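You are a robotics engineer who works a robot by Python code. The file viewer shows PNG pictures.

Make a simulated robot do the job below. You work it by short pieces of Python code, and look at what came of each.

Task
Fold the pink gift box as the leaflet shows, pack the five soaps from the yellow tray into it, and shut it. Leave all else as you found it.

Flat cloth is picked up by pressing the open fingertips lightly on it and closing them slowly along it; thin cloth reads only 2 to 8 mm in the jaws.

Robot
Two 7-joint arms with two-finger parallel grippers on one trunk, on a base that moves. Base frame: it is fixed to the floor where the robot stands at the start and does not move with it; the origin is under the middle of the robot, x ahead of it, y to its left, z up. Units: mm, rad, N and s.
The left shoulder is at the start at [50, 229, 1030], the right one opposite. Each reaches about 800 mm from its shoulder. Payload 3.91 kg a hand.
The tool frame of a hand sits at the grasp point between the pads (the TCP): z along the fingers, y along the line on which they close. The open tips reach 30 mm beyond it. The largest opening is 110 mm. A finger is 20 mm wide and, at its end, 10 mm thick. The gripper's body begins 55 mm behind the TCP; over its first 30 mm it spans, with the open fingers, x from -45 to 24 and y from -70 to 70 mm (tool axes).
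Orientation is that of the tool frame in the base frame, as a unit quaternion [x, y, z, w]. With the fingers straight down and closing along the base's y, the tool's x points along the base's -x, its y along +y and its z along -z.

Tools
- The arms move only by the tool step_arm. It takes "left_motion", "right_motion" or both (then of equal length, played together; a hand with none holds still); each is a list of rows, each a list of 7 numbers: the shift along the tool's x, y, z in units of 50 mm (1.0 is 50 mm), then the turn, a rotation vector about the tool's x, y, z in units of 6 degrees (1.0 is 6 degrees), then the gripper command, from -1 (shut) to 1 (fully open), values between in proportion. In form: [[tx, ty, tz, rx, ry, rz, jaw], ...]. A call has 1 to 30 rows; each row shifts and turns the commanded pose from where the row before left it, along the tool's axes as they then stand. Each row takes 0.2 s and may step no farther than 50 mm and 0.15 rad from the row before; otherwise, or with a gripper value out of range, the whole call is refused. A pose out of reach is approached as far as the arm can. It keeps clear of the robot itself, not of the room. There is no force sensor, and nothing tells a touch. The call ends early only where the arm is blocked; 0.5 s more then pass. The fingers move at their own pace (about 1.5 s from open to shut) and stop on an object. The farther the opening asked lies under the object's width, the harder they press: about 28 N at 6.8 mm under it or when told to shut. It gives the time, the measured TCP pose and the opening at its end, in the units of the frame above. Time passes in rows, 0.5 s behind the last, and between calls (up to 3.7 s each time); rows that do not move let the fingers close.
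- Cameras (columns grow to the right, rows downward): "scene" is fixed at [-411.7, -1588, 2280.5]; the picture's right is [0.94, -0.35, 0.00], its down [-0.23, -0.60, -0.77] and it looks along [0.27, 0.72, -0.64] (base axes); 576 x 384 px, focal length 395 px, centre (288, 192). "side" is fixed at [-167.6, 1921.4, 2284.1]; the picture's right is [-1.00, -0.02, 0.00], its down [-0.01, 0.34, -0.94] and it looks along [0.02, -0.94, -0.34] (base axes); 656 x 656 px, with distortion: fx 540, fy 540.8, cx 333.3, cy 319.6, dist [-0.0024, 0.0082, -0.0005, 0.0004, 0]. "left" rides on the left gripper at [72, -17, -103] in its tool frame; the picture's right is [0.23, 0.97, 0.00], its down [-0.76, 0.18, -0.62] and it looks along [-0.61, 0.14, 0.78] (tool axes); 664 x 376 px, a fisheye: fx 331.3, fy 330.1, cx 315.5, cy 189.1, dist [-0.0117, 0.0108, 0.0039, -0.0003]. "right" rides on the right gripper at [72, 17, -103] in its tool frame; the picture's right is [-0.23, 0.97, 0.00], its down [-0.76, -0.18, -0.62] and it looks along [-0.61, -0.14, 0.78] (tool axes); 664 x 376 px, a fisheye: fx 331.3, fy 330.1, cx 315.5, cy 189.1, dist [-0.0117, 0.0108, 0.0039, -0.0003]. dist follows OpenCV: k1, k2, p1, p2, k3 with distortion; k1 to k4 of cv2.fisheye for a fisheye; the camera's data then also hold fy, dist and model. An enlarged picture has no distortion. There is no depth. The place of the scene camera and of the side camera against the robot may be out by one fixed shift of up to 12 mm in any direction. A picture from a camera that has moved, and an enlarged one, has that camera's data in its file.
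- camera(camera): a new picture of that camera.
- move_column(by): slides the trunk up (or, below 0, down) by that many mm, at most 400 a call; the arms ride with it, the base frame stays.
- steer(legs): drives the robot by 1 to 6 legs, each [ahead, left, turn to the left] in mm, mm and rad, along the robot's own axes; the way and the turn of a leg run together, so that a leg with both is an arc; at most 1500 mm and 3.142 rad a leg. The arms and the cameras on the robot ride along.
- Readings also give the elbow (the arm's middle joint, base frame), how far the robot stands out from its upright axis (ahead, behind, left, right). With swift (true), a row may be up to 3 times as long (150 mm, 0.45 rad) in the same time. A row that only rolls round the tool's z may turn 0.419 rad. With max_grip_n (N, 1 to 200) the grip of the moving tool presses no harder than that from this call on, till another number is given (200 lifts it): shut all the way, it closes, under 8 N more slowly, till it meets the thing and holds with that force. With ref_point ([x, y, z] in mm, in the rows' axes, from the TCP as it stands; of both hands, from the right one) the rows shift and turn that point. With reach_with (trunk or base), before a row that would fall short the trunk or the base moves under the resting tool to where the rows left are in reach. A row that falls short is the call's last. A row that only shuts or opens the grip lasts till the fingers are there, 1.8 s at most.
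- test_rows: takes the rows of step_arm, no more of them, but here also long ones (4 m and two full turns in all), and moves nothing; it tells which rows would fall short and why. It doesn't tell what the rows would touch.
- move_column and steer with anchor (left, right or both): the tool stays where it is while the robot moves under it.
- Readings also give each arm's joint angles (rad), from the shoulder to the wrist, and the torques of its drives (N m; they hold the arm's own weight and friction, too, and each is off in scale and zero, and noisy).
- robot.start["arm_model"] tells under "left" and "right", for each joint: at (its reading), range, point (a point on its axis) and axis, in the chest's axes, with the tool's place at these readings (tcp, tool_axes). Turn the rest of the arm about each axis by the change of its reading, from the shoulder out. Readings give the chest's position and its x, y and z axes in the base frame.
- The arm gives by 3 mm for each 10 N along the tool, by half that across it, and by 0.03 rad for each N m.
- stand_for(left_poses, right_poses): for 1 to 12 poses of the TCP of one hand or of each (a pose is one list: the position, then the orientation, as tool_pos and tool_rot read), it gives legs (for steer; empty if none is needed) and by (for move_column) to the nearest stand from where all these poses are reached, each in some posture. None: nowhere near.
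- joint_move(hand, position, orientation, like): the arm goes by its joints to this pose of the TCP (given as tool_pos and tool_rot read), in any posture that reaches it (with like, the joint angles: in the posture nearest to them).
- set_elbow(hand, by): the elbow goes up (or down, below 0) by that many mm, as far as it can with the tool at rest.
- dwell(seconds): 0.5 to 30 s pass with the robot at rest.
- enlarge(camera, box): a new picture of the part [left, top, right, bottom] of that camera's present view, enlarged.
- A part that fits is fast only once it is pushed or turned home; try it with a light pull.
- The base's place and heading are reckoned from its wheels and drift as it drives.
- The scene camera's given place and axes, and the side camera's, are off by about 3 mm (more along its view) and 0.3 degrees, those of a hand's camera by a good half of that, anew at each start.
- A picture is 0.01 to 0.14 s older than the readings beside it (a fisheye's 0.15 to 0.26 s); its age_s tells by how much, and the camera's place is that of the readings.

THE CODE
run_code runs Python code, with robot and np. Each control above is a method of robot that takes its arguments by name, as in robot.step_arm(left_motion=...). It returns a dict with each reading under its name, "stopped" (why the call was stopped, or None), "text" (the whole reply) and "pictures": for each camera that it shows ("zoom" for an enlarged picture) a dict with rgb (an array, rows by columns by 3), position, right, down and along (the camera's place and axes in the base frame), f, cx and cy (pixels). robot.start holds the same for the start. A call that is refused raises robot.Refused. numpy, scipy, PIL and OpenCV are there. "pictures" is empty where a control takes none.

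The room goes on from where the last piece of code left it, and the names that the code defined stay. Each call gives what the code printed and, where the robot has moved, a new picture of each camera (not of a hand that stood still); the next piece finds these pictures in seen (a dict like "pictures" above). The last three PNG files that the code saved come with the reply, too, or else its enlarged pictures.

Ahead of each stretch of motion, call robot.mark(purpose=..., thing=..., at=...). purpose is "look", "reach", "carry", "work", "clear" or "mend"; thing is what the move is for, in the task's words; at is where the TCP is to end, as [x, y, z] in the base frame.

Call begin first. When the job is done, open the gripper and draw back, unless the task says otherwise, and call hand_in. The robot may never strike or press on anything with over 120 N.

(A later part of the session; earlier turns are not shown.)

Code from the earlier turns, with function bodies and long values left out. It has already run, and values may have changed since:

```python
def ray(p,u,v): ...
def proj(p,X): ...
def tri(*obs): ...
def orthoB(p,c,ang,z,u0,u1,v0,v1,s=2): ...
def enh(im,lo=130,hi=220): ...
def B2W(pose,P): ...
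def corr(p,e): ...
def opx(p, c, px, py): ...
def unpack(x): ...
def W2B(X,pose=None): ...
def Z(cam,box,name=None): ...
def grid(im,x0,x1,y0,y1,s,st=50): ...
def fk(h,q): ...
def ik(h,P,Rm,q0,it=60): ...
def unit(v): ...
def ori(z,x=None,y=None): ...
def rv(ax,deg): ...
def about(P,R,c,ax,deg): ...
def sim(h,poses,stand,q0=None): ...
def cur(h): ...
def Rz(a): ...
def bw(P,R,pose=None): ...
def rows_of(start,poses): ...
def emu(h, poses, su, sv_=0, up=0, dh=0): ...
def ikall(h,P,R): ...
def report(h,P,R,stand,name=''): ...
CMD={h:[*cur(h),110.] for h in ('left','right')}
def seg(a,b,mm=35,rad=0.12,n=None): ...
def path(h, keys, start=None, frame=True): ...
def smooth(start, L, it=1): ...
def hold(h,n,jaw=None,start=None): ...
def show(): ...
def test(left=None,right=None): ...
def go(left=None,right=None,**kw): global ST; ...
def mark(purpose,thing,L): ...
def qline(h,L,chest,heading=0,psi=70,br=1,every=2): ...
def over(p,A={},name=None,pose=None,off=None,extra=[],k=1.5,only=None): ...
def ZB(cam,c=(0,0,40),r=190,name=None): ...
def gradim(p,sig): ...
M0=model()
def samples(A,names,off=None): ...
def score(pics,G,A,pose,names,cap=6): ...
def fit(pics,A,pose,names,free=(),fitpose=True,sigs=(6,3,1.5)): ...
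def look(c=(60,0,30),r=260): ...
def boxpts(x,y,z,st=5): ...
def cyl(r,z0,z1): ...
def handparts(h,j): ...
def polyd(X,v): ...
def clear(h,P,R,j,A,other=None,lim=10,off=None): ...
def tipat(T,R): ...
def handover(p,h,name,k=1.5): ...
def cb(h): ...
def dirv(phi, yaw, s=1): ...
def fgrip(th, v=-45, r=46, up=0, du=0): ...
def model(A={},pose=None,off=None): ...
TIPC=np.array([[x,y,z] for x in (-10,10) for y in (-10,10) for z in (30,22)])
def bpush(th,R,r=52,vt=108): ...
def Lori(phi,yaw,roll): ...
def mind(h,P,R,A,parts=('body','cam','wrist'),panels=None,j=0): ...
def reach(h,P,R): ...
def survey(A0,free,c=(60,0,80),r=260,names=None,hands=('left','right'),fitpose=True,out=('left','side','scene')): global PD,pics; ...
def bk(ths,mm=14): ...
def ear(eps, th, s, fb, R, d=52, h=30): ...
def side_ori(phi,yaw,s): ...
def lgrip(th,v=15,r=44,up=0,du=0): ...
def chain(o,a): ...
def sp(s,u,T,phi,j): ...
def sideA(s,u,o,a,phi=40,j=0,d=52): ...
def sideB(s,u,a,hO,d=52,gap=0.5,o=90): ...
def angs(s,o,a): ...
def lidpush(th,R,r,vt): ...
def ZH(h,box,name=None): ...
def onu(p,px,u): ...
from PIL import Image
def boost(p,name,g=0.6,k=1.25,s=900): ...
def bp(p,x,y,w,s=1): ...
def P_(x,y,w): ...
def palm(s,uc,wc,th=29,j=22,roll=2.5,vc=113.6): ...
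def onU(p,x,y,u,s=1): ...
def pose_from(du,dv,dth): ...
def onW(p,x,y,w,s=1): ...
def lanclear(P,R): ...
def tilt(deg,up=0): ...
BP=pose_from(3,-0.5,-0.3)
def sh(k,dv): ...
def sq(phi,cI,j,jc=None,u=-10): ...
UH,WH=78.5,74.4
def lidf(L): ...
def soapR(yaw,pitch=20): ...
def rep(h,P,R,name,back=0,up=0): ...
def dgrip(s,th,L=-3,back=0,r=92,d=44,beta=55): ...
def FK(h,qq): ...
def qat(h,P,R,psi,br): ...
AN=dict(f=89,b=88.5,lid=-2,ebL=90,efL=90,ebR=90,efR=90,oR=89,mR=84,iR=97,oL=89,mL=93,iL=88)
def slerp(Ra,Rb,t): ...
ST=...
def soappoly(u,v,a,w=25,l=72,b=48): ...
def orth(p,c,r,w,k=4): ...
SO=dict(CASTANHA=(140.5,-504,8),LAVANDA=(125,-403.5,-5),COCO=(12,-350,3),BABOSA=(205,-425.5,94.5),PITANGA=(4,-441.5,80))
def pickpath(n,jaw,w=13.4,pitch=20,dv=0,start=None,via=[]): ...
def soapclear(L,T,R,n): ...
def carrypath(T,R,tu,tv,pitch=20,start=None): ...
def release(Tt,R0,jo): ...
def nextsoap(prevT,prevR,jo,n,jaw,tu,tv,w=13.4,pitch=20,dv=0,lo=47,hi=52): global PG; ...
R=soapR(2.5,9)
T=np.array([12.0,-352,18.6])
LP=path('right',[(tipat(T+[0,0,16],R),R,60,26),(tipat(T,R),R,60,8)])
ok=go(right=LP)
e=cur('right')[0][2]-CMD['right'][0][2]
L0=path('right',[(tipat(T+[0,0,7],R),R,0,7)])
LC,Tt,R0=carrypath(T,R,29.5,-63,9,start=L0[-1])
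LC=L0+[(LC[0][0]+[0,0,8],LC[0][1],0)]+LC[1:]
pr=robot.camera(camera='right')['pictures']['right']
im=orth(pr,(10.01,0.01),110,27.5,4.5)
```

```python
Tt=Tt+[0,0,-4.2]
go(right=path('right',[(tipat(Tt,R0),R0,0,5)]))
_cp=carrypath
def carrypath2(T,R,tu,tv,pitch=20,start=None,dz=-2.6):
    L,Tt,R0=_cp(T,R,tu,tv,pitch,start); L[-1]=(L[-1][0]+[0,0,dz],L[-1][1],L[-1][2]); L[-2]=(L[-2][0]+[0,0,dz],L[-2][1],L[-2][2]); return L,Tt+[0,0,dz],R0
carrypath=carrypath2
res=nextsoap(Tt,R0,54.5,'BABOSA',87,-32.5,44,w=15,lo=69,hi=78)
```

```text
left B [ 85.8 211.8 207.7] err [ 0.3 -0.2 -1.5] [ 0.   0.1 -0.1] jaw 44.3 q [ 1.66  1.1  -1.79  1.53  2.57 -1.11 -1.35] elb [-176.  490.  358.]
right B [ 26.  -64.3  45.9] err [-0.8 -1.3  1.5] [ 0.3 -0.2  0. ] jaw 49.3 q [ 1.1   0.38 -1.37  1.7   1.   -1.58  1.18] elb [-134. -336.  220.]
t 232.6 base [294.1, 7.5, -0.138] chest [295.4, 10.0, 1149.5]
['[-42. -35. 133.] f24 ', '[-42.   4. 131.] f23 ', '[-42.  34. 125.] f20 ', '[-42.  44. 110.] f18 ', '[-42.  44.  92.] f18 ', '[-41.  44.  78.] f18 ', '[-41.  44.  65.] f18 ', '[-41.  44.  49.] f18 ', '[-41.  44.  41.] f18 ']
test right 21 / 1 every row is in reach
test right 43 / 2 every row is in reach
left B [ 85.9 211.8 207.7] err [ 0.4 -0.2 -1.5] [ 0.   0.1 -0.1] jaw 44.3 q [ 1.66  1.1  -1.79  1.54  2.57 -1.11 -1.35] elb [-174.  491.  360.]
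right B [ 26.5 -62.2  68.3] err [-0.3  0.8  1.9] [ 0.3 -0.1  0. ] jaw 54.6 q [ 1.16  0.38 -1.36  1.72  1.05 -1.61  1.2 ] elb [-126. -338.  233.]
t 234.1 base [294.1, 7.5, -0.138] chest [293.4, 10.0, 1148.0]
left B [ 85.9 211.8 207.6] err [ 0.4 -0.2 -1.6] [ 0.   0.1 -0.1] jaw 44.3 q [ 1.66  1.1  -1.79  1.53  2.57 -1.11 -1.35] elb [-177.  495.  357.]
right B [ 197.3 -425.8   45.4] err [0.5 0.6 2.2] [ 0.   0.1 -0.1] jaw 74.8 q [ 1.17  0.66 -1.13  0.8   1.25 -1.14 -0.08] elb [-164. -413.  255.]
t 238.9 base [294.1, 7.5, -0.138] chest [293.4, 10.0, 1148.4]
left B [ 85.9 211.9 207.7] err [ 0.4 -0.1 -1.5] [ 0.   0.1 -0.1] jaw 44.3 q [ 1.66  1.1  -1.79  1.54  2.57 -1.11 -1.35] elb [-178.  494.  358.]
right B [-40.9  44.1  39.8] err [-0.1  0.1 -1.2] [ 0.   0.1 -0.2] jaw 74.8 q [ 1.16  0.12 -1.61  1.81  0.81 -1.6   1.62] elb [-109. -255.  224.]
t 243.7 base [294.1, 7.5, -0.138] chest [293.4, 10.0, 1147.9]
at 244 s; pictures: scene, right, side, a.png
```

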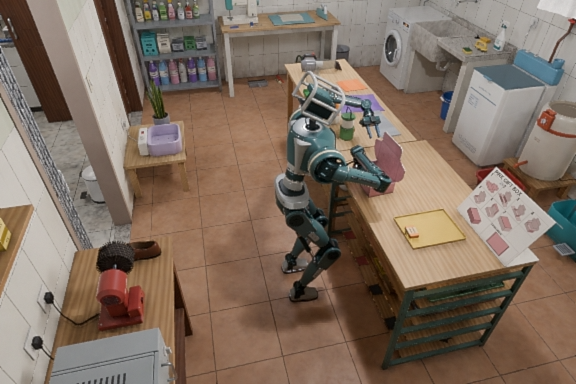

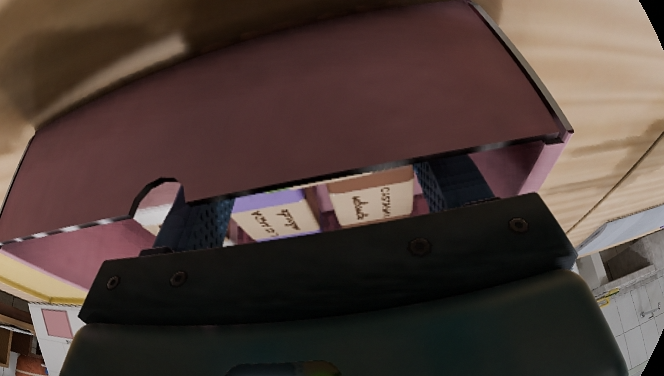

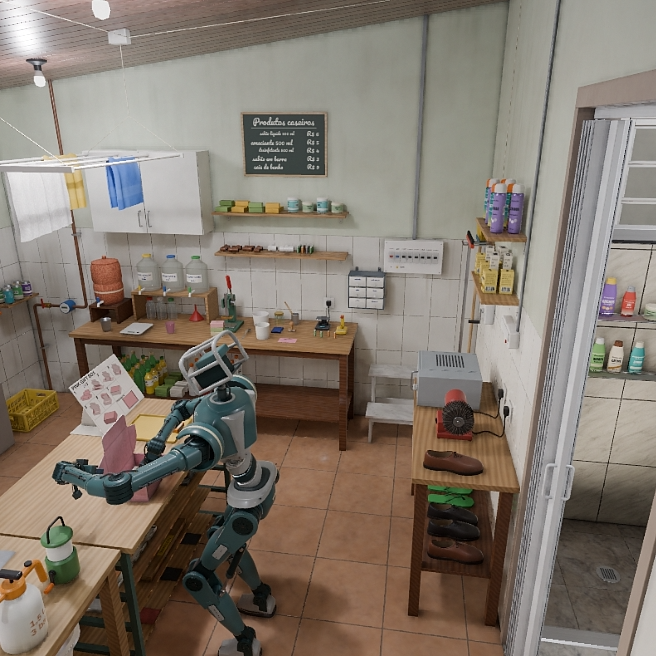

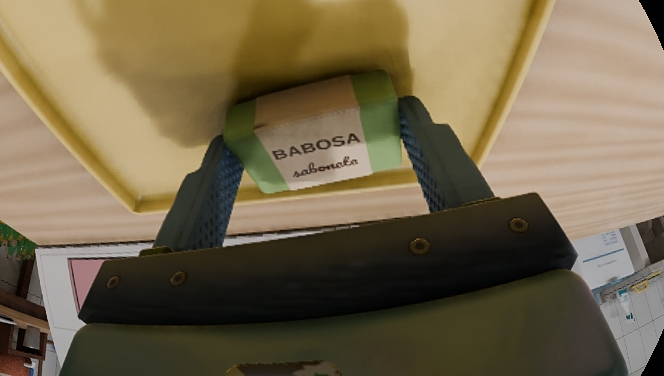

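```python
Tt,R0=res; SO['PITANGA']=(4,-443,80)
res=nextsoap(Tt,R0,80,'PITANGA',88,-32.5,-45.5,w=15,lo=69,hi=78)
boost(ZH('left',[150,0,340,90]),'b.png',0.8,1.05)
```

```text
['[ -43. -112.  135.] iR16 ', '[-43. -77. 134.] iR15 ', '[-42. -53. 126.] f21 ', '[-42. -45. 110.] f18 ', '[-42. -45.  92.] f18 ', '[-41. -45.  78.] f18 ', '[-41. -45.  65.] f18 ', '[-41. -45.  49.] f18 ', '[-41. -45.  41.] f18 ']
test right 21 / 1 every row is in reach
test right 39 / 2 every row is in reach
left B [ 85.9 211.8 207.6] err [ 0.4 -0.2 -1.6] [ 0.   0.1 -0.1] jaw 44.3 q [ 1.66  1.1  -1.79  1.54  2.57 -1.11 -1.35] elb [-178.  494.  358.]
right B [-40.5  44.1  62.1] err [ 0.2  0.1 -0.9] [ 0.1  0.1 -0.1] jaw 80.0 q [ 1.19  0.11 -1.57  1.84  0.84 -1.64  1.61] elb [-105. -256.  232.]
t 245.0 base [294.1, 7.5, -0.138] chest [293.4, 9.9, 1147.9]
left B [ 85.9 211.8 207.6] err [ 0.4 -0.2 -1.6] [ 0.   0.1 -0.1] jaw 44.3 q [ 1.66  1.1  -1.8   1.53  2.57 -1.11 -1.35] elb [-180.  494.  359.]
right B [  -4.7 -441.5   43.5] err [-0.6 -0.3  0.3] [ 0.3  0.1 -0. ] jaw 74.8 q [ 1.06  1.36 -1.4   1.82  1.17 -0.99  0.66] elb [-342. -521.  314.]
t 249.8 base [294.1, 7.5, -0.138] chest [294.9, 9.0, 1150.9]
left B [ 84.9 211.3 207.8] err [-0.7 -0.6 -1.4] [-0.1 -0.  -0.1] jaw 44.3 q [ 1.66  1.1  -1.8   1.53  2.57 -1.11 -1.35] elb [-180.  494.  359.]
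right B [-41.8 -45.4  47.8] err [-1.   0.1  6.8] [ 0.  -0.8 -0.1] jaw 74.0 q [ 1.15  0.41 -1.58  2.04  0.78 -1.57  1.54] elb [-133. -343.  229.]
t 253.9 base [294.1, 7.5, -0.138] chest [293.7, 10.1, 1149.7]
at 254 s; pictures: scene, right, side, a.png, b.png
```

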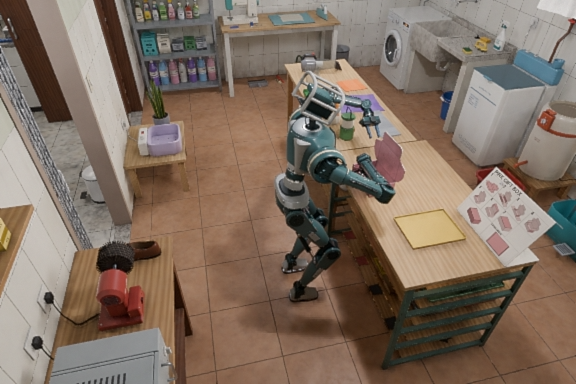

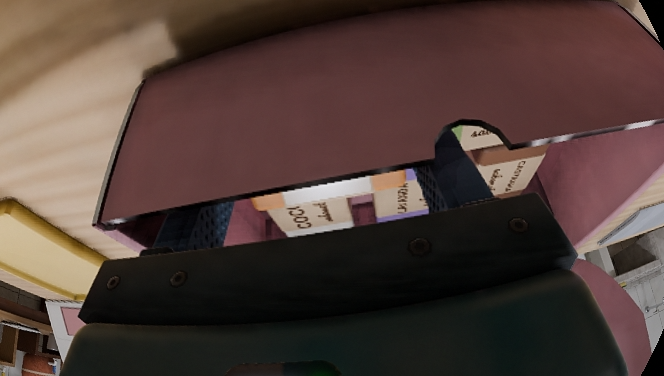

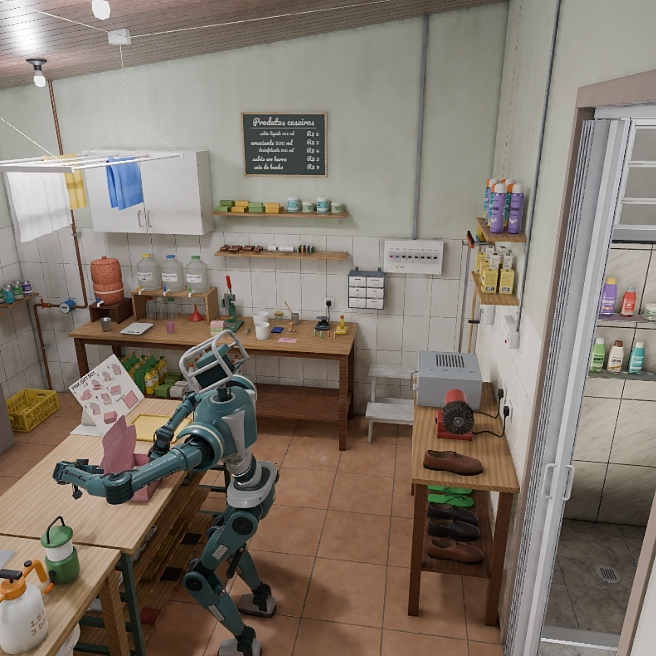

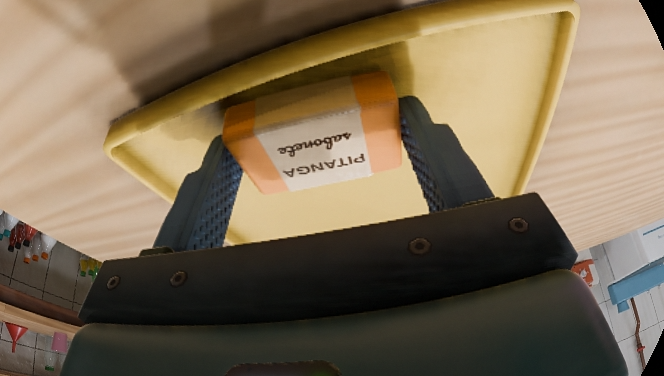

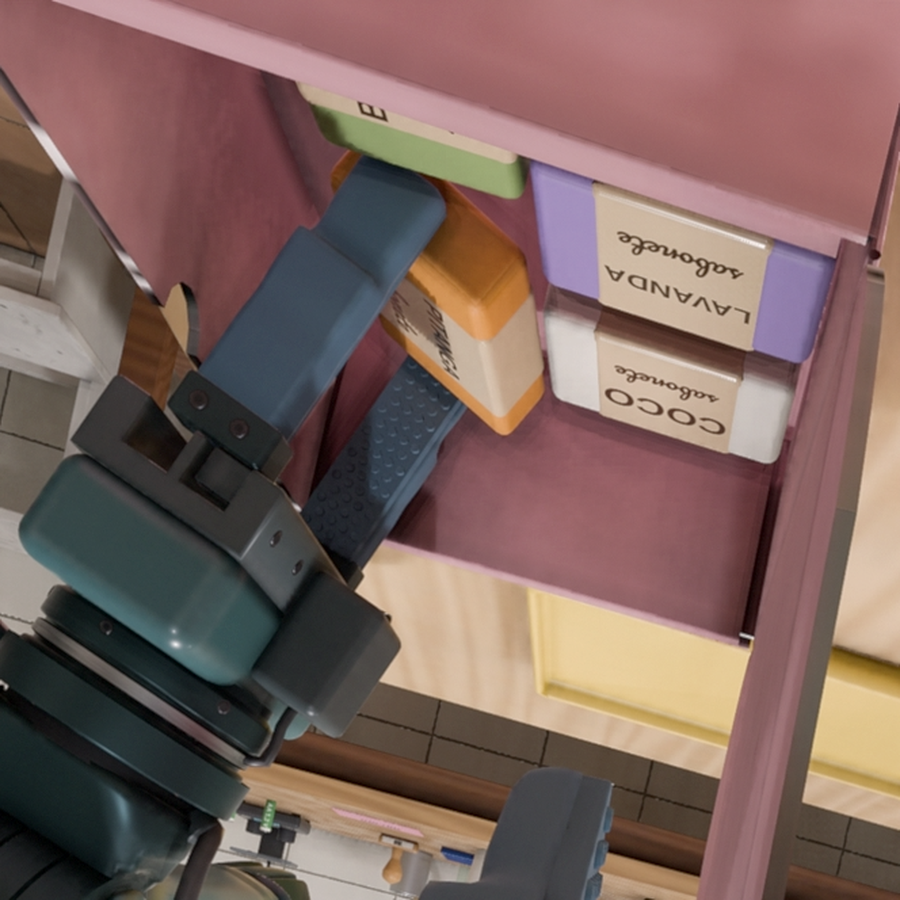

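```python
pz=ZH('left',[150,0,340,90]); s=pz['rgb'].shape[1]/900
def onV(p,x,y,v,s=1):
    o,d=ray(p,(x+.5)*s-.5,(y+.5)*s-.5); o=W2B(o)[0]; d=Rz(-BP[2])@d; return (o+d*(v-o[1])/d[1]).round(1)
print('orange end',[onV(pz,x,y,-9,s) for x,y in ((490,342),(529,262),(352,150),(331,186))])
print('lavanda',[onV(pz,x,y,22,s) for x,y in ((533,165),)],[onV(pz,x,y,-26,s) for x,y in ((547,283),(812,360))])
print('coco',[onV(pz,x,y,-88,s) for x,y in ((553,398),(780,462))],'babosa',[onV(pz,x,y,7,s) for x,y in ((520,197),(322,137))])
print('tip',[onV(pz,x,y,2,s) for x,y in ((358,157),(446,200))])
P,R=cur('right'); print(W2B(P+R@[0,0,30])[0].round(1))
```

```text
orange end [array([-6.1, -9. , 49.7]), array([-1.1, -9. , 27.4]), array([-49. ,  -9. ,  14.6]), array([-52. ,  -9. ,  24.7])]
lavanda [array([ 1.1, 22. , 22.1])] [array([  1.3, -26. ,  22.4]), array([ 75.4, -26. ,  20.2])]
coco [array([ -0.4, -88. ,  24.5]), array([ 74.2, -88. ,  22.5])] babosa [array([-3.4,  7. , 21.6]), array([-50.8,   7. ,  22.8])]
tip [array([-43.5,   2. ,  21.9]), array([-21.4,   2. ,  25.1])]
[-31.1 -45.4  19.7]
at 254 s; pictures: 516_zoom.png
```

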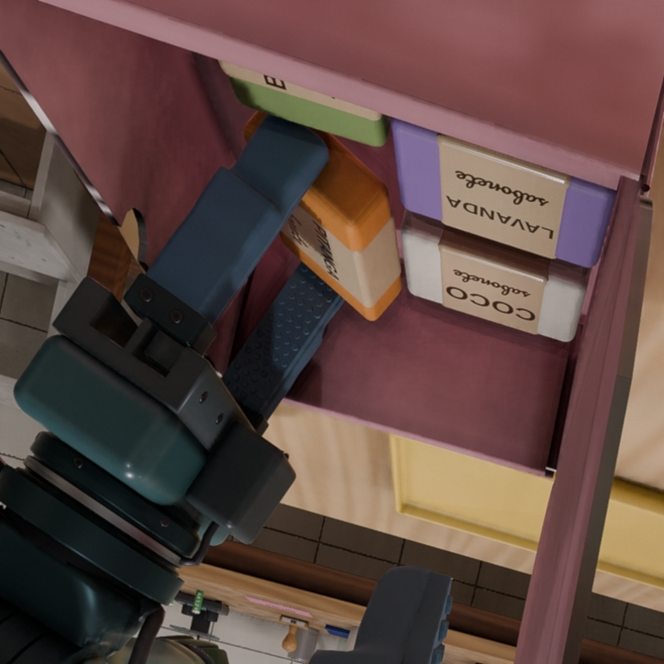

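```python
Tt,R0=res; Pc=cb('right')[0]
L=path('right',[([Pc[0]-2,Pc[1],49.5],R0,0,9),([Pc[0]-8.5,Pc[1],48.5],R0,0,7),([Pc[0]-8,Pc[1],38.5],R0,0,3.5)]); L+=hold('right',1,start=L[-1])
mark('mend','soap (Pitanga), caught on its neighbour',L); go(right=L,max_grip_n=6)
pz=ZH('left',[150,0,340,90]); boost(pz,'a.png',0.8,1.05)
```

```text
left B [ 86.4 211.3 207.7] err [ 0.8 -0.6 -1.5] [ 0.   0.1 -0.1] jaw 44.3 q [ 1.66  1.1  -1.79  1.53  2.57 -1.11 -1.35] elb [-180.  494.  359.]
right B [-47.6 -46.2  41.1] err [ 1.1 -0.7  2.6] [ 0.  -0.5 -0. ] jaw 74.9 q [ 1.13  0.41 -1.59  2.05  0.77 -1.58  1.56] elb [-138. -345.  223.]
t 255.2 base [294.1, 7.5, -0.138] chest [294.7, 8.9, 1151.2]
at 255 s; pictures: scene, right, side, a.png
```

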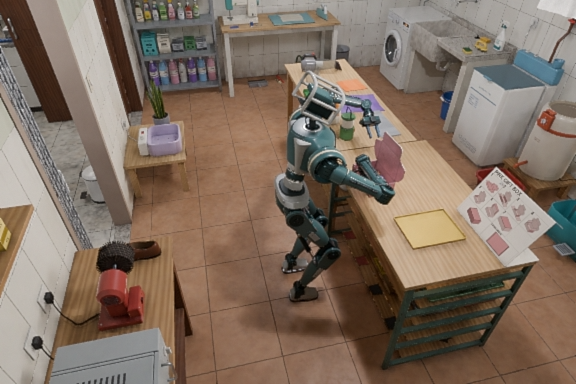

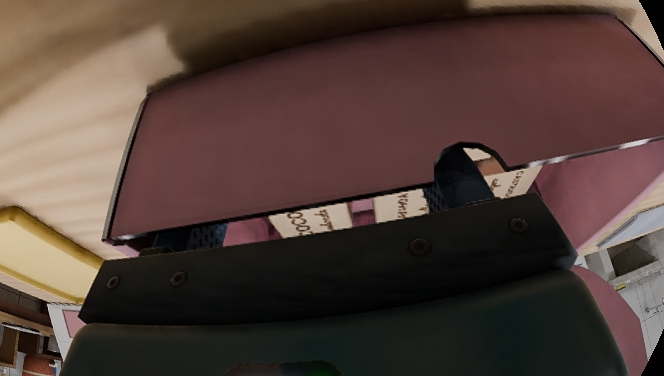

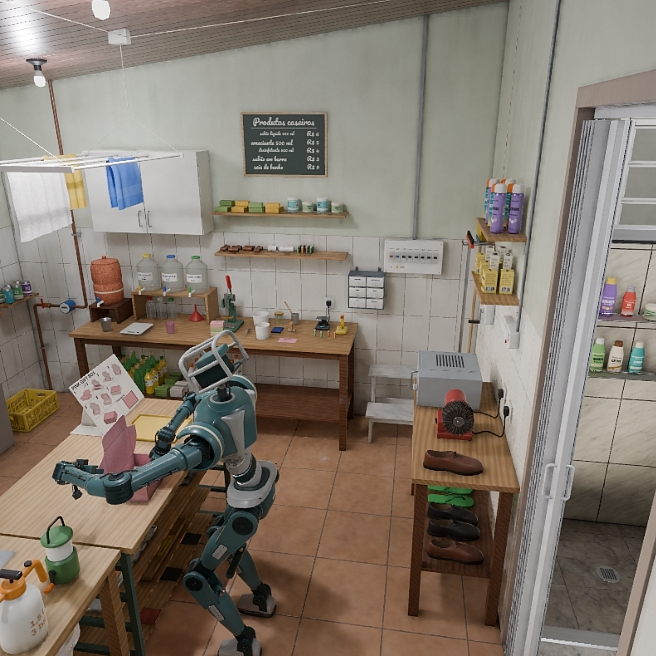

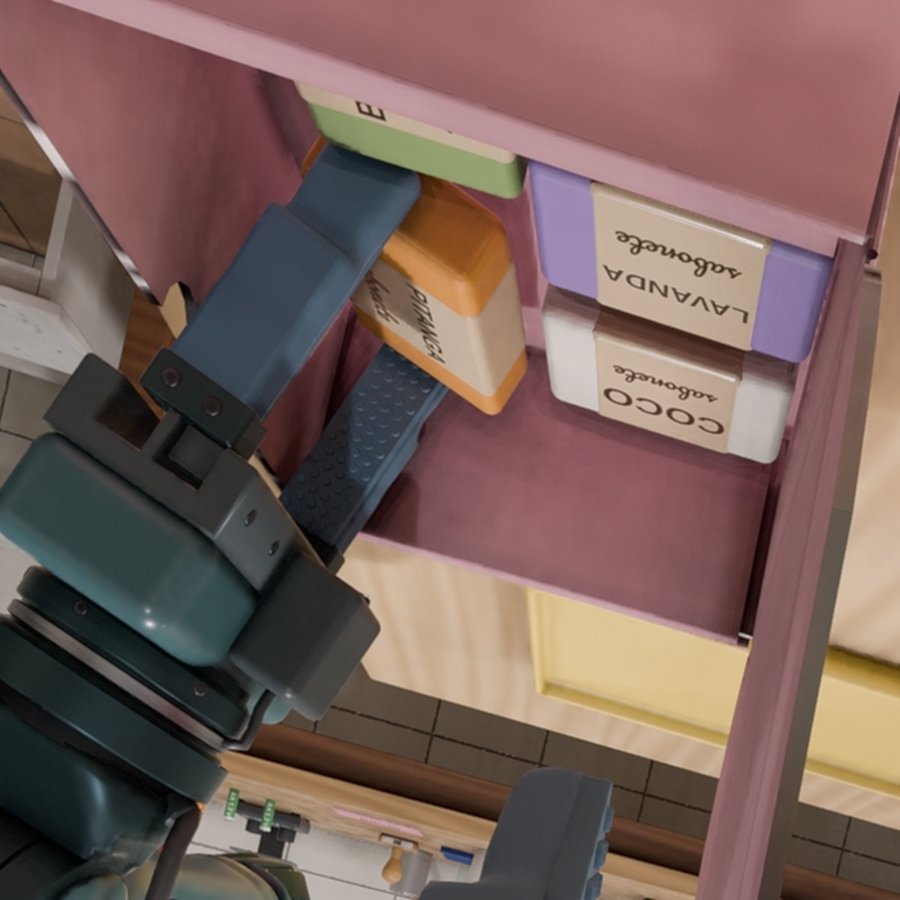

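```python
Pc=cb('right')[0]
L=path('right',[([Pc[0]+1,Pc[1],35.5],R0,0,1.5)]); L+=hold('right',1,start=L[-1])
go(right=L,max_grip_n=2)
boost(ZH('left',[150,0,340,90]),'a.png',0.8,1.05,700)
go(right=hold('right',2,80),max_grip_n=200)
boost(ZH('left',[150,0,340,90]),'b.png',0.8,1.05,700)
```

```text
left B [ 86.5 211.2 207.8] err [ 0.9 -0.7 -1.4] [ 0.   0.1 -0.1] jaw 44.3 q [ 1.66  1.1  -1.79  1.53  2.57 -1.11 -1.35] elb [-180.  494.  359.]
right B [-49.8 -45.6  37.5] err [-2.  -0.1  2. ] [-0.   0.1  0.1] jaw 75.0 q [ 1.13  0.41 -1.6   2.04  0.77 -1.57  1.55] elb [-139. -345.  224.]
t 256.1 base [294.1, 7.5, -0.138] chest [294.9, 8.9, 1151.1]
left B [ 86.6 211.1 207.8] err [ 1.  -0.8 -1.4] [ 0.   0.1 -0.1] jaw 44.3 q [ 1.66  1.1  -1.79  1.53  2.57 -1.11 -1.35] elb [-180.  494.  359.]
right B [-49.6 -44.9  37.5] err [-1.8  0.6  2. ] [-0.   0.1  0.1] jaw 79.9 q [ 1.12  0.41 -1.6   2.04  0.76 -1.57  1.55] elb [-134. -344.  224.]
t 256.9 base [294.1, 7.5, -0.138] chest [294.9, 8.9, 1151.1]
at 257 s; pictures: scene, right, side, a.png, b.png
```

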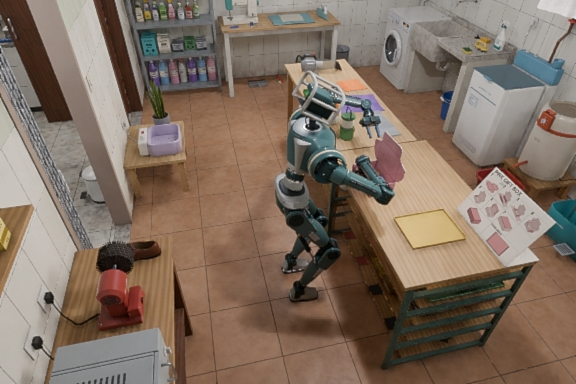

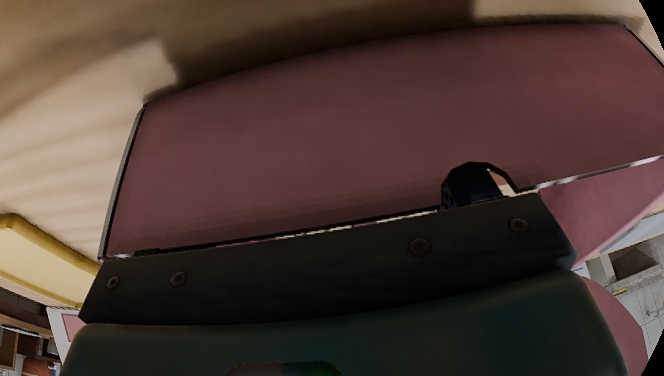

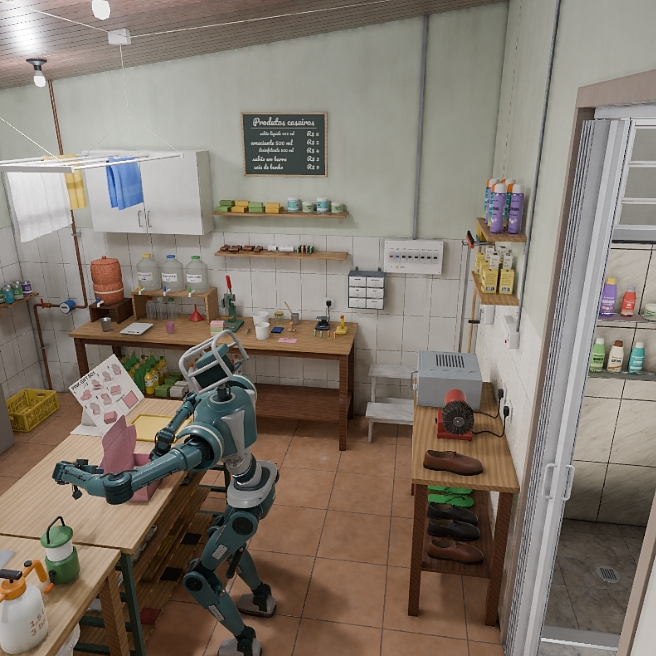

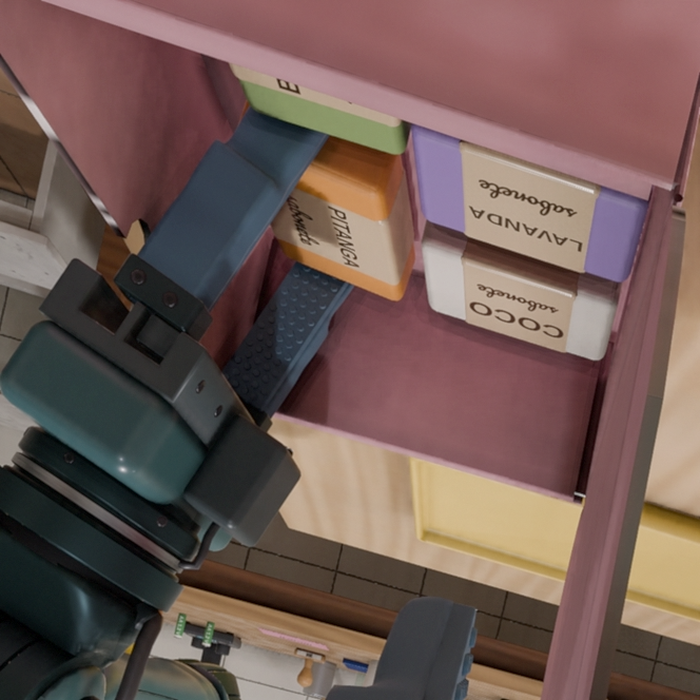

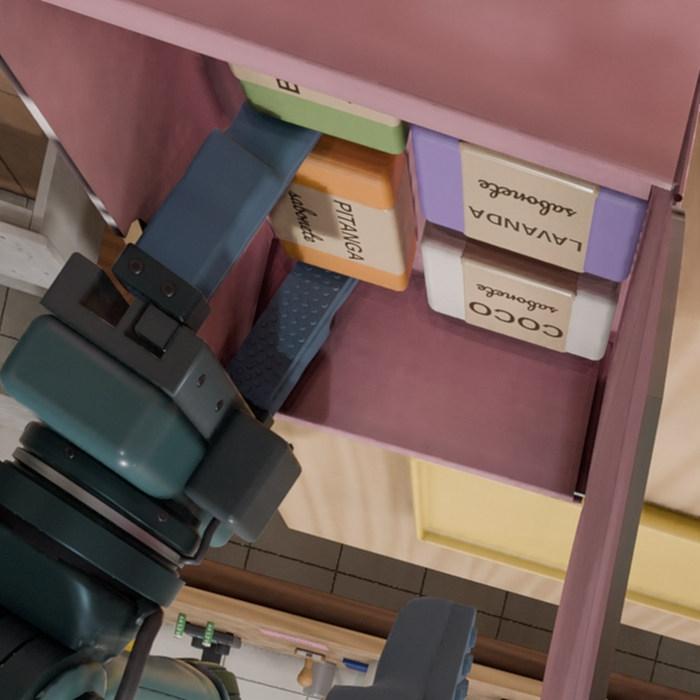

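```python
pz=ZH('left',[240,0,380,240]); boost(pz,'a.png',0.8,1.05,1100); s=pz['rgb'].shape[1]/1100
im=over(pz,AN,'b.png',k=1/s,only=['dL','lid','t','b','oL'])
pics=look((60,0,130),230); PD={'scene':pics[0],'side':pics[1]}
A,q=fit(pics,dict(AN,b=87,lid=0),BP,list(M0),free=['b'],sigs=(3,1.5))
print(W2B(pz['position'])[0].round(1))
```

```text
{'f': 89.0, 'b': 88.0, 'lid': 0.0, 'ebL': 90.0, 'efL': 90.0, 'ebR': 90.0, 'efR': 90.0, 'oR': 89.0, 'mR': 84.0, 'iR': 97.0, 'oL': 89.0, 'mL': 93.0, 'iL': 88.0} pose in box frame [ 1.8 -2.4  0. ] 0.13
[ 69.4 336.1 208.3]
at 257 s; pictures: a.png, b.png
```

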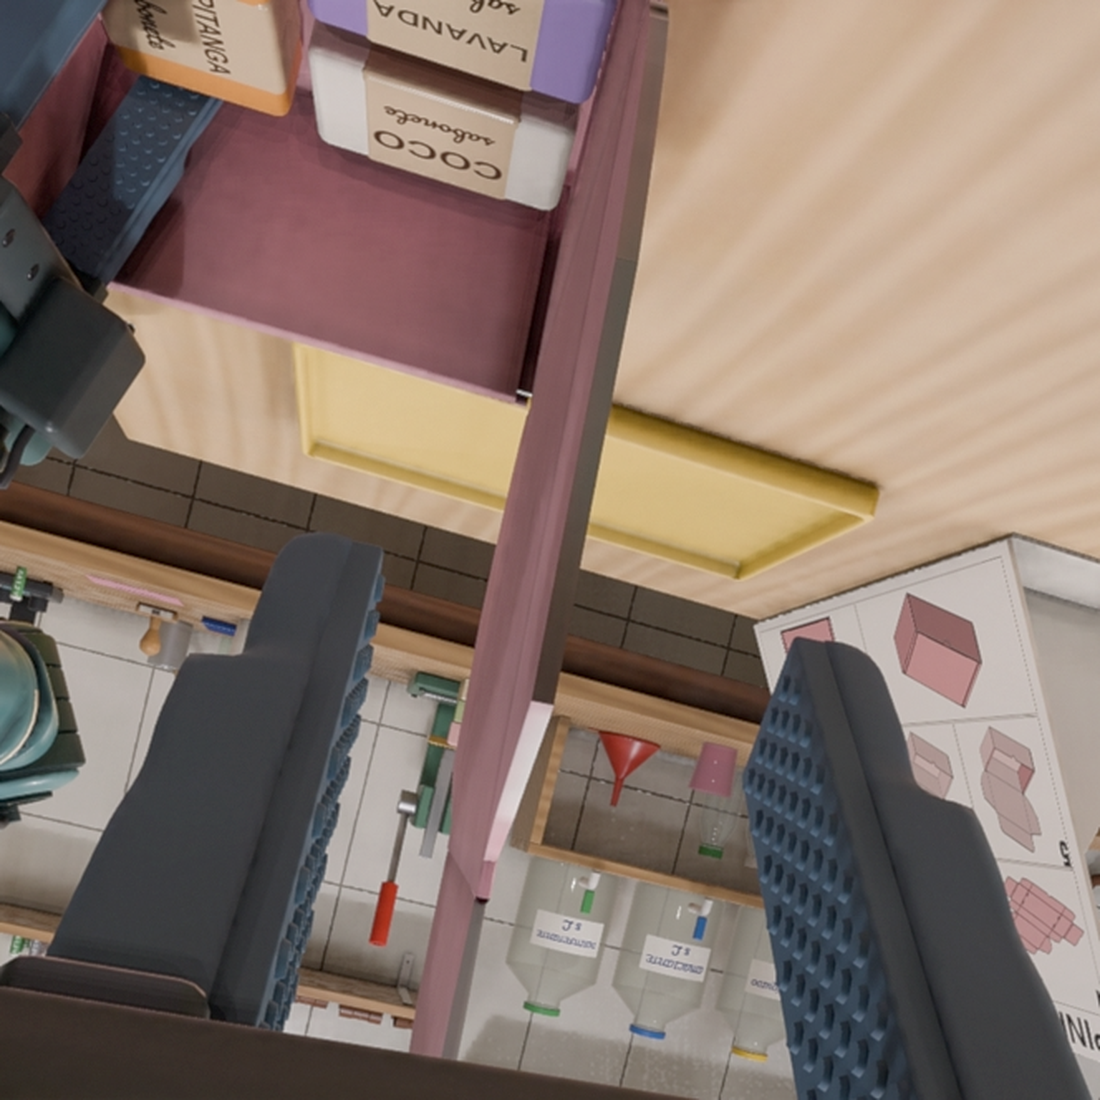

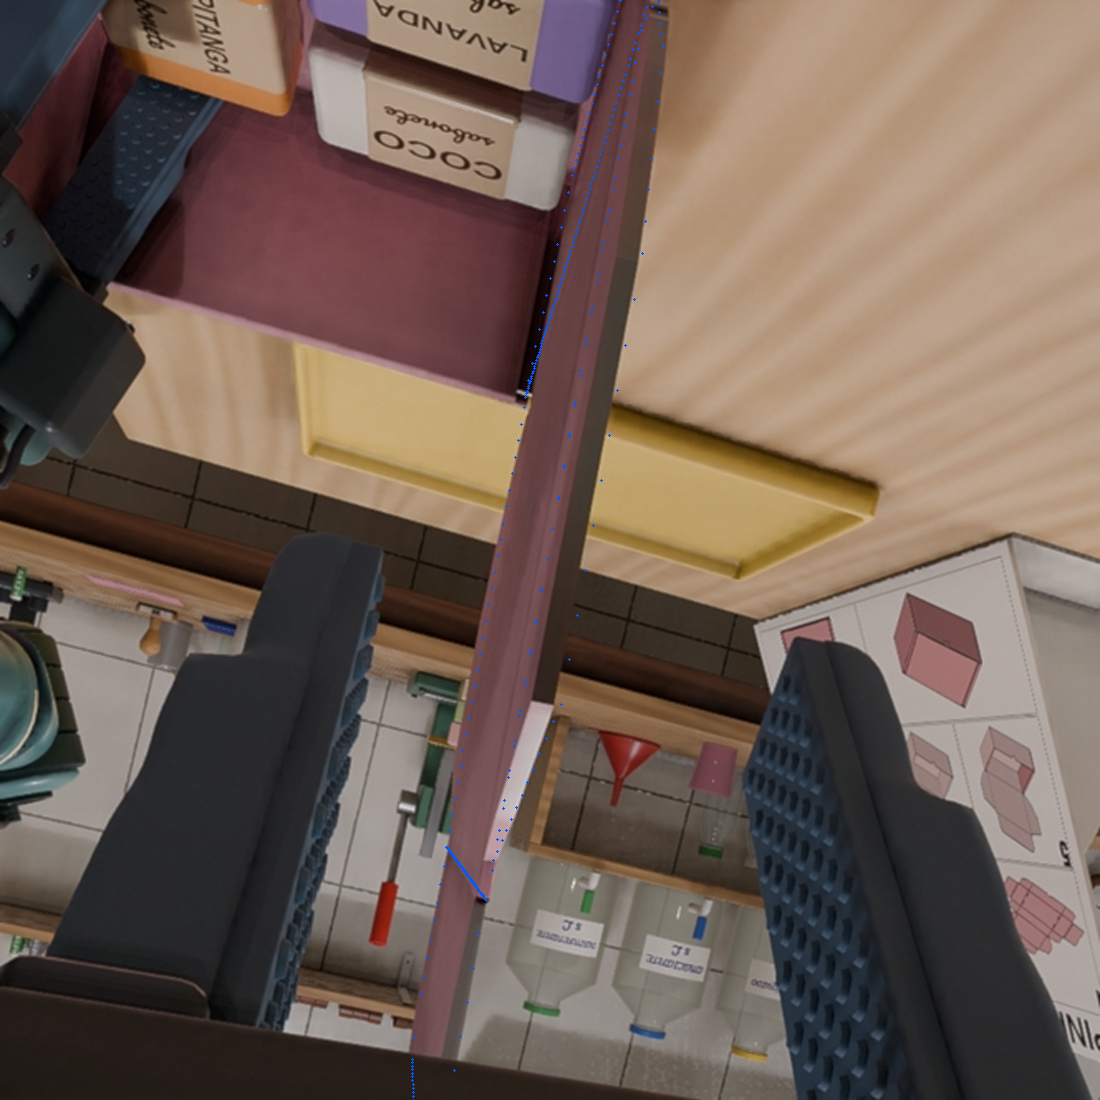

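```python
print([onV(pz,x,y,v,s) for x,y,v in ((543,703,171),(627,260,171),(492,862,106.5),(481,900,106.5),(660,14,106.5))])
def tuckpush(t,R,ell=48,vt=35,L=-2.7):
    er,ef=lidf(L); a=np.radians(t); e=er*np.cos(a)+ef*np.sin(a); n=er*np.sin(a)-ef*np.cos(a)
    d=((TIPC-[0,0,30])@R.T@n).min()
    return tipat(np.array([UH,vt,WH])+149.5*er+ell*e+n*(1.4-d),R),R,0
UH=78.3
Rt=dgrip(-1,0,-2.7)[1]; print(Rt.round(2))
AL=dict(AN,b=88.5,lid=-1.2)
for t in (0,30,60,90,105,118):
    k=tuckpush(t,Rt); print(t,k[0].round(),clear('right',*k,dict(AL,t=t),other=(*dgrip(1,0,-2.7),2),lim=14))
for t in (0,60,118): print(t,'left',clear('left',*dgrip(1,0,-2.7),3,dict(AL,t=t),lim=14))
for t in (55,65,72):
  for th,L in ((45,-2.7),(98,-2.7),(98,20),(98,38)):
    print(t,th,L,clear('right',*dgrip(-1,th,L),3,dict(AL,t=t,dL=th,dR=th,lid=L+1.5),other=(*dgrip(1,th,L),3),lim=14))
```

```text
[array([ 83.5, 171. , 194.1]), array([ 80.8, 171. , 140. ]), array([ 87. , 106.5, 217. ]), array([ 86.7, 106.5, 223.7]), array([ 81. , 106.5,  73.3])]
[[-0.04 -1.   -0.03]
 [-0.57 -0.    0.82]
 [-0.82  0.05 -0.57]]
0 [100.  10. 288.] f+/t -0, f-/t 10, body/t 10, cam/t 8
30 [ 77.  10. 290.] f+/t -0, f-/t 9, cam/t 13
60 [ 53.  10. 278.] f+/t 0, f-/t 5
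90 [ 39.  10. 253.] f+/t 0, f-/t 0
105 [ 37.  10. 242.] f+/t 3, f-/t 0
118 [ 37.  10. 232.] f+/t 5, f-/t 0
0 left f+/lid 12, f+/dL 0, f-/lid 12, f-/dL 0
60 left f+/lid 12, f+/dL 0, f-/lid 12, f-/dL 0
118 left f+/lid 12, f+/dL 0, f-/lid 12, f-/dL 0
55 45 -2.7 f+/lid 12, f+/dR 0, f-/lid 12, f-/dR 0
55 98 -2.7 f+/lid 11, f+/dR 0, f-/lid 13, f-/dR 0
55 98 20 f+/lid 11, f+/dR 0, f-/lid 12, f-/dR 0
55 98 38 f+/lid 11, f+/dR 0, f-/lid 12, f-/dR 0, cam/table 12
65 45 -2.7 f+/lid 12, f+/dR 0, f-/lid 12, f-/dR 0
65 98 -2.7 f+/lid 11, f+/dR 0, f-/lid 13, f-/dR 0, body/t 12
65 98 20 f+/lid 11, f+/dR 0, f-/lid 12, f-/dR 0, body/t 12
65 98 38 f+/lid 11, f+/dR 0, f-/lid 12, f-/dR 0, body/t 12, cam/table 12
72 45 -2.7 f+/lid 12, f+/dR 0, f-/lid 12, f-/dR 0
72 98 -2.7 f+/lid 11, f+/dR 0, f-/lid 13, f-/dR 0, body/t 5
72 98 20 f+/lid 11, f+/dR 0, f-/lid 12, f-/dR 0, body/t 5
72 98 38 f+/lid 11, f+/dR 0, f-/lid 12, f-/dR 0, body/t 5, cam/table 12
at 257 s; pictures: none, as the robot has not moved
```

```python
UH=80.7; L0_=-2.3
def tuckpush(t,R,ell=48,vt=38,L=-2.3):
    er,ef=lidf(L); a=np.radians(t); e=er*np.cos(a)+ef*np.sin(a); n=er*np.sin(a)-ef*np.cos(a)
    d=((TIPC-[0,0,30])@R.T@n).min()
    return tipat(np.array([UH,vt,WH])+149.5*er+ell*e+n*(1.4-d),R),R,0
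Rt=dgrip(-1,0,L0_,beta=44)[1]
AL=dict(AN,b=86.8,lid=0.9)
Pc,Rc,_=cb('right')
r0=path('right',[(Pc+[2,0,25],Rc,80,25),(Pc+[2,0,85],Rc,80,32)])
r1=path('right',[([-35,-40,200],slerp(Rc,Rt,0.3),50,40,0.145),([0,-10,310],slerp(Rc,Rt,0.8),10,42,0.145),(tipat([55,30,322],Rt),Rt,0,35,0.145),(tipat([104,38,320],Rt),Rt,0,28),(tipat([112,38,296],Rt),Rt,0,24),(*tuckpush(-9,Rt),22)],start=r0[-1]); r1=smooth(r0[-1],r1,1)
RL=r0+r1
RP=path('right',[(*tuckpush(t,Rt),16) for t in (8,25,42,60,78,96,112)],start=RL[-1])
LL=path('left',[(*dgrip(1,2,L0_,30),30,16),(*dgrip(1,2,L0_),16,12)]); LL=hold('left',len(RL)-len(LL)-3)+LL; LL+=hold('left',3,0,start=LL[-1])
for P,R,j in RL:
    Pb,Rb=W2B(P)[0],Rz(-BP[2])@R; print(Pb.round(),round(j),clear('right',Pb,Rb,j,AL,other=(*dgrip(1,2,L0_),3),lim=15))
print(len(RP),[clear('right',*tuckpush(t,Rt),dict(AL,t=t),lim=14) for t in (0,30,60,90,112)])
test(left=LL,right=RL+RP)
```

```text
[-47. -45.  48.] 80 f+/base 14, f+/f 7, f-/base 14, f-/f 7, f-/efR 13, f-/iR 10
[-46. -45.  60.] 80 f+/f 12, f-/f 12, f-/efR 13, f-/iR 10
[-46. -45.  90.] 80 f-/iR 12
[-46. -45. 120.] 80 
[-43. -44. 140.] 72 
[-40. -43. 160.] 65 
[-38. -41. 180.] 58 
[-34. -39. 200.] 50 
[-29. -35. 218.] 43 
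[-23. -30. 237.] 37 
[-17. -25. 255.] 30 
[-12. -20. 273.] 23 
[ -6. -15. 292.] 17 
[  3. -10. 308.] 10 
[ 19.  -4. 321.] 7 
[ 37.   3. 332.] 3 
[ 57.   9. 341.] 0 
[ 80.  13. 343.] 0 
[100.  16. 339.] 0 
[109.  17. 330.] 0 f+/t 12
[112.  17. 317.] 0 f+/t 10
[111.  17. 304.] 0 f+/t 7
[110.  17. 290.] 0 f+/t 5
10 ['f+/t 0, f-/t 10', 'f+/t 0, f-/t 9', 'f+/t 0, f-/t 5', 'f+/t 0, f-/t 0', 'f+/t 4, f-/t 0']
test left 23 / 1 every row is in reach
test right 33 / 2 every row is in reach
at 257 s; pictures: scene, side
```

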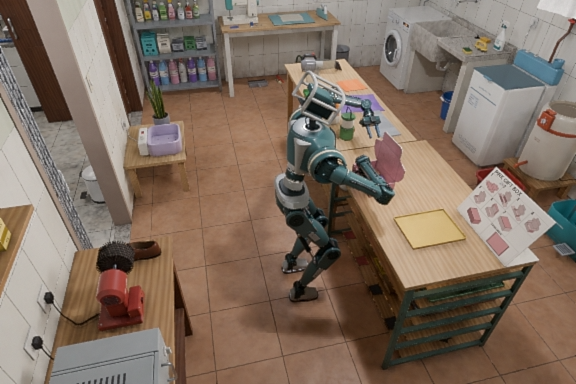

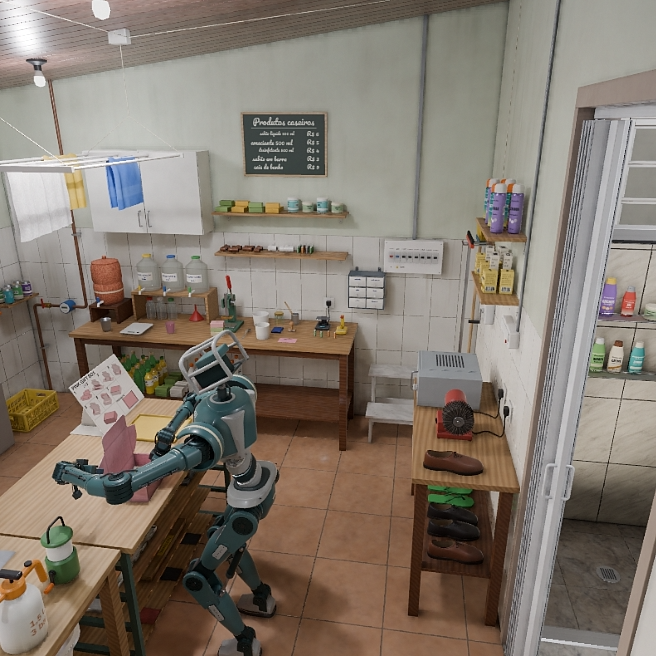

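```python
mark('reach','pink gift box, tuck flap (left hand takes the left dust flap)',RL); ok=go(left=LL,right=RL)
print(ST['left_gripper_width'])
ZB('side',(60,30,200),190,'a.png')
if ok and 0.8<ST['left_gripper_width']<4.5:
    mark('work','pink gift box, tuck flap',RP); go(right=RP)
    A,q=survey(dict(AL,t=110),['t','b','dL'],c=(50,0,150),r=230,hands=(),out=('side','side','scene'))
```

```text
left B [ 84.  149.6 163.9] err [ 1.2 -0.9 -2.5] [ 0.1 -0.1  0.1] jaw 2.3 q [ 1.59  1.01 -1.84  1.62  2.54 -0.86 -1.31] elb [-154.  477.  349.]
right B [109.2  15.5 291. ] err [-0.8 -1.7  1.2] [ 0.1 -0.   0.1] jaw 0.2 q [ 1.42  0.25 -1.05  1.23  1.79 -1.41 -0.7 ] elb [ -95. -304.  318.]
t 262.2 base [294.1, 7.5, -0.138] chest [293.8, 9.4, 1151.8]
2.3
left B [ 82.8 147.1 165.4] err [-0.1 -3.4 -1. ] [ 0.4 -0.8 -0.4] jaw 2.3 q [ 1.59  1.01 -1.84  1.63  2.53 -0.86 -1.32] elb [-154.  474.  348.]
right B [ 38.2  17.1 244.7] err [-0.2 -0.1  4.6] [ 0.8 -0.4  0.2] jaw 0.2 q [ 1.26  0.4  -1.06  1.63  1.7  -1.29 -0.51] elb [-118. -345.  273.]
t 264.6 base [294.1, 7.5, -0.138] chest [293.4, 9.1, 1151.7]
{'f': 89.0, 'b': 86.0, 'lid': 0.9, 'ebL': 90.0, 'efL': 90.0, 'ebR': 90.0, 'efR': 90.0, 'oR': 89.0, 'mR': 84.0, 'iR': 97.0, 'oL': 89.0, 'mL': 93.0, 'iL': 88.0, 't': 136.4, 'dL': 9.8} pose in box frame [-20.6  13.9   0. ] -10.47
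at 265 s; pictures: scene, right, left, side, a.png, b.png, c.png
```

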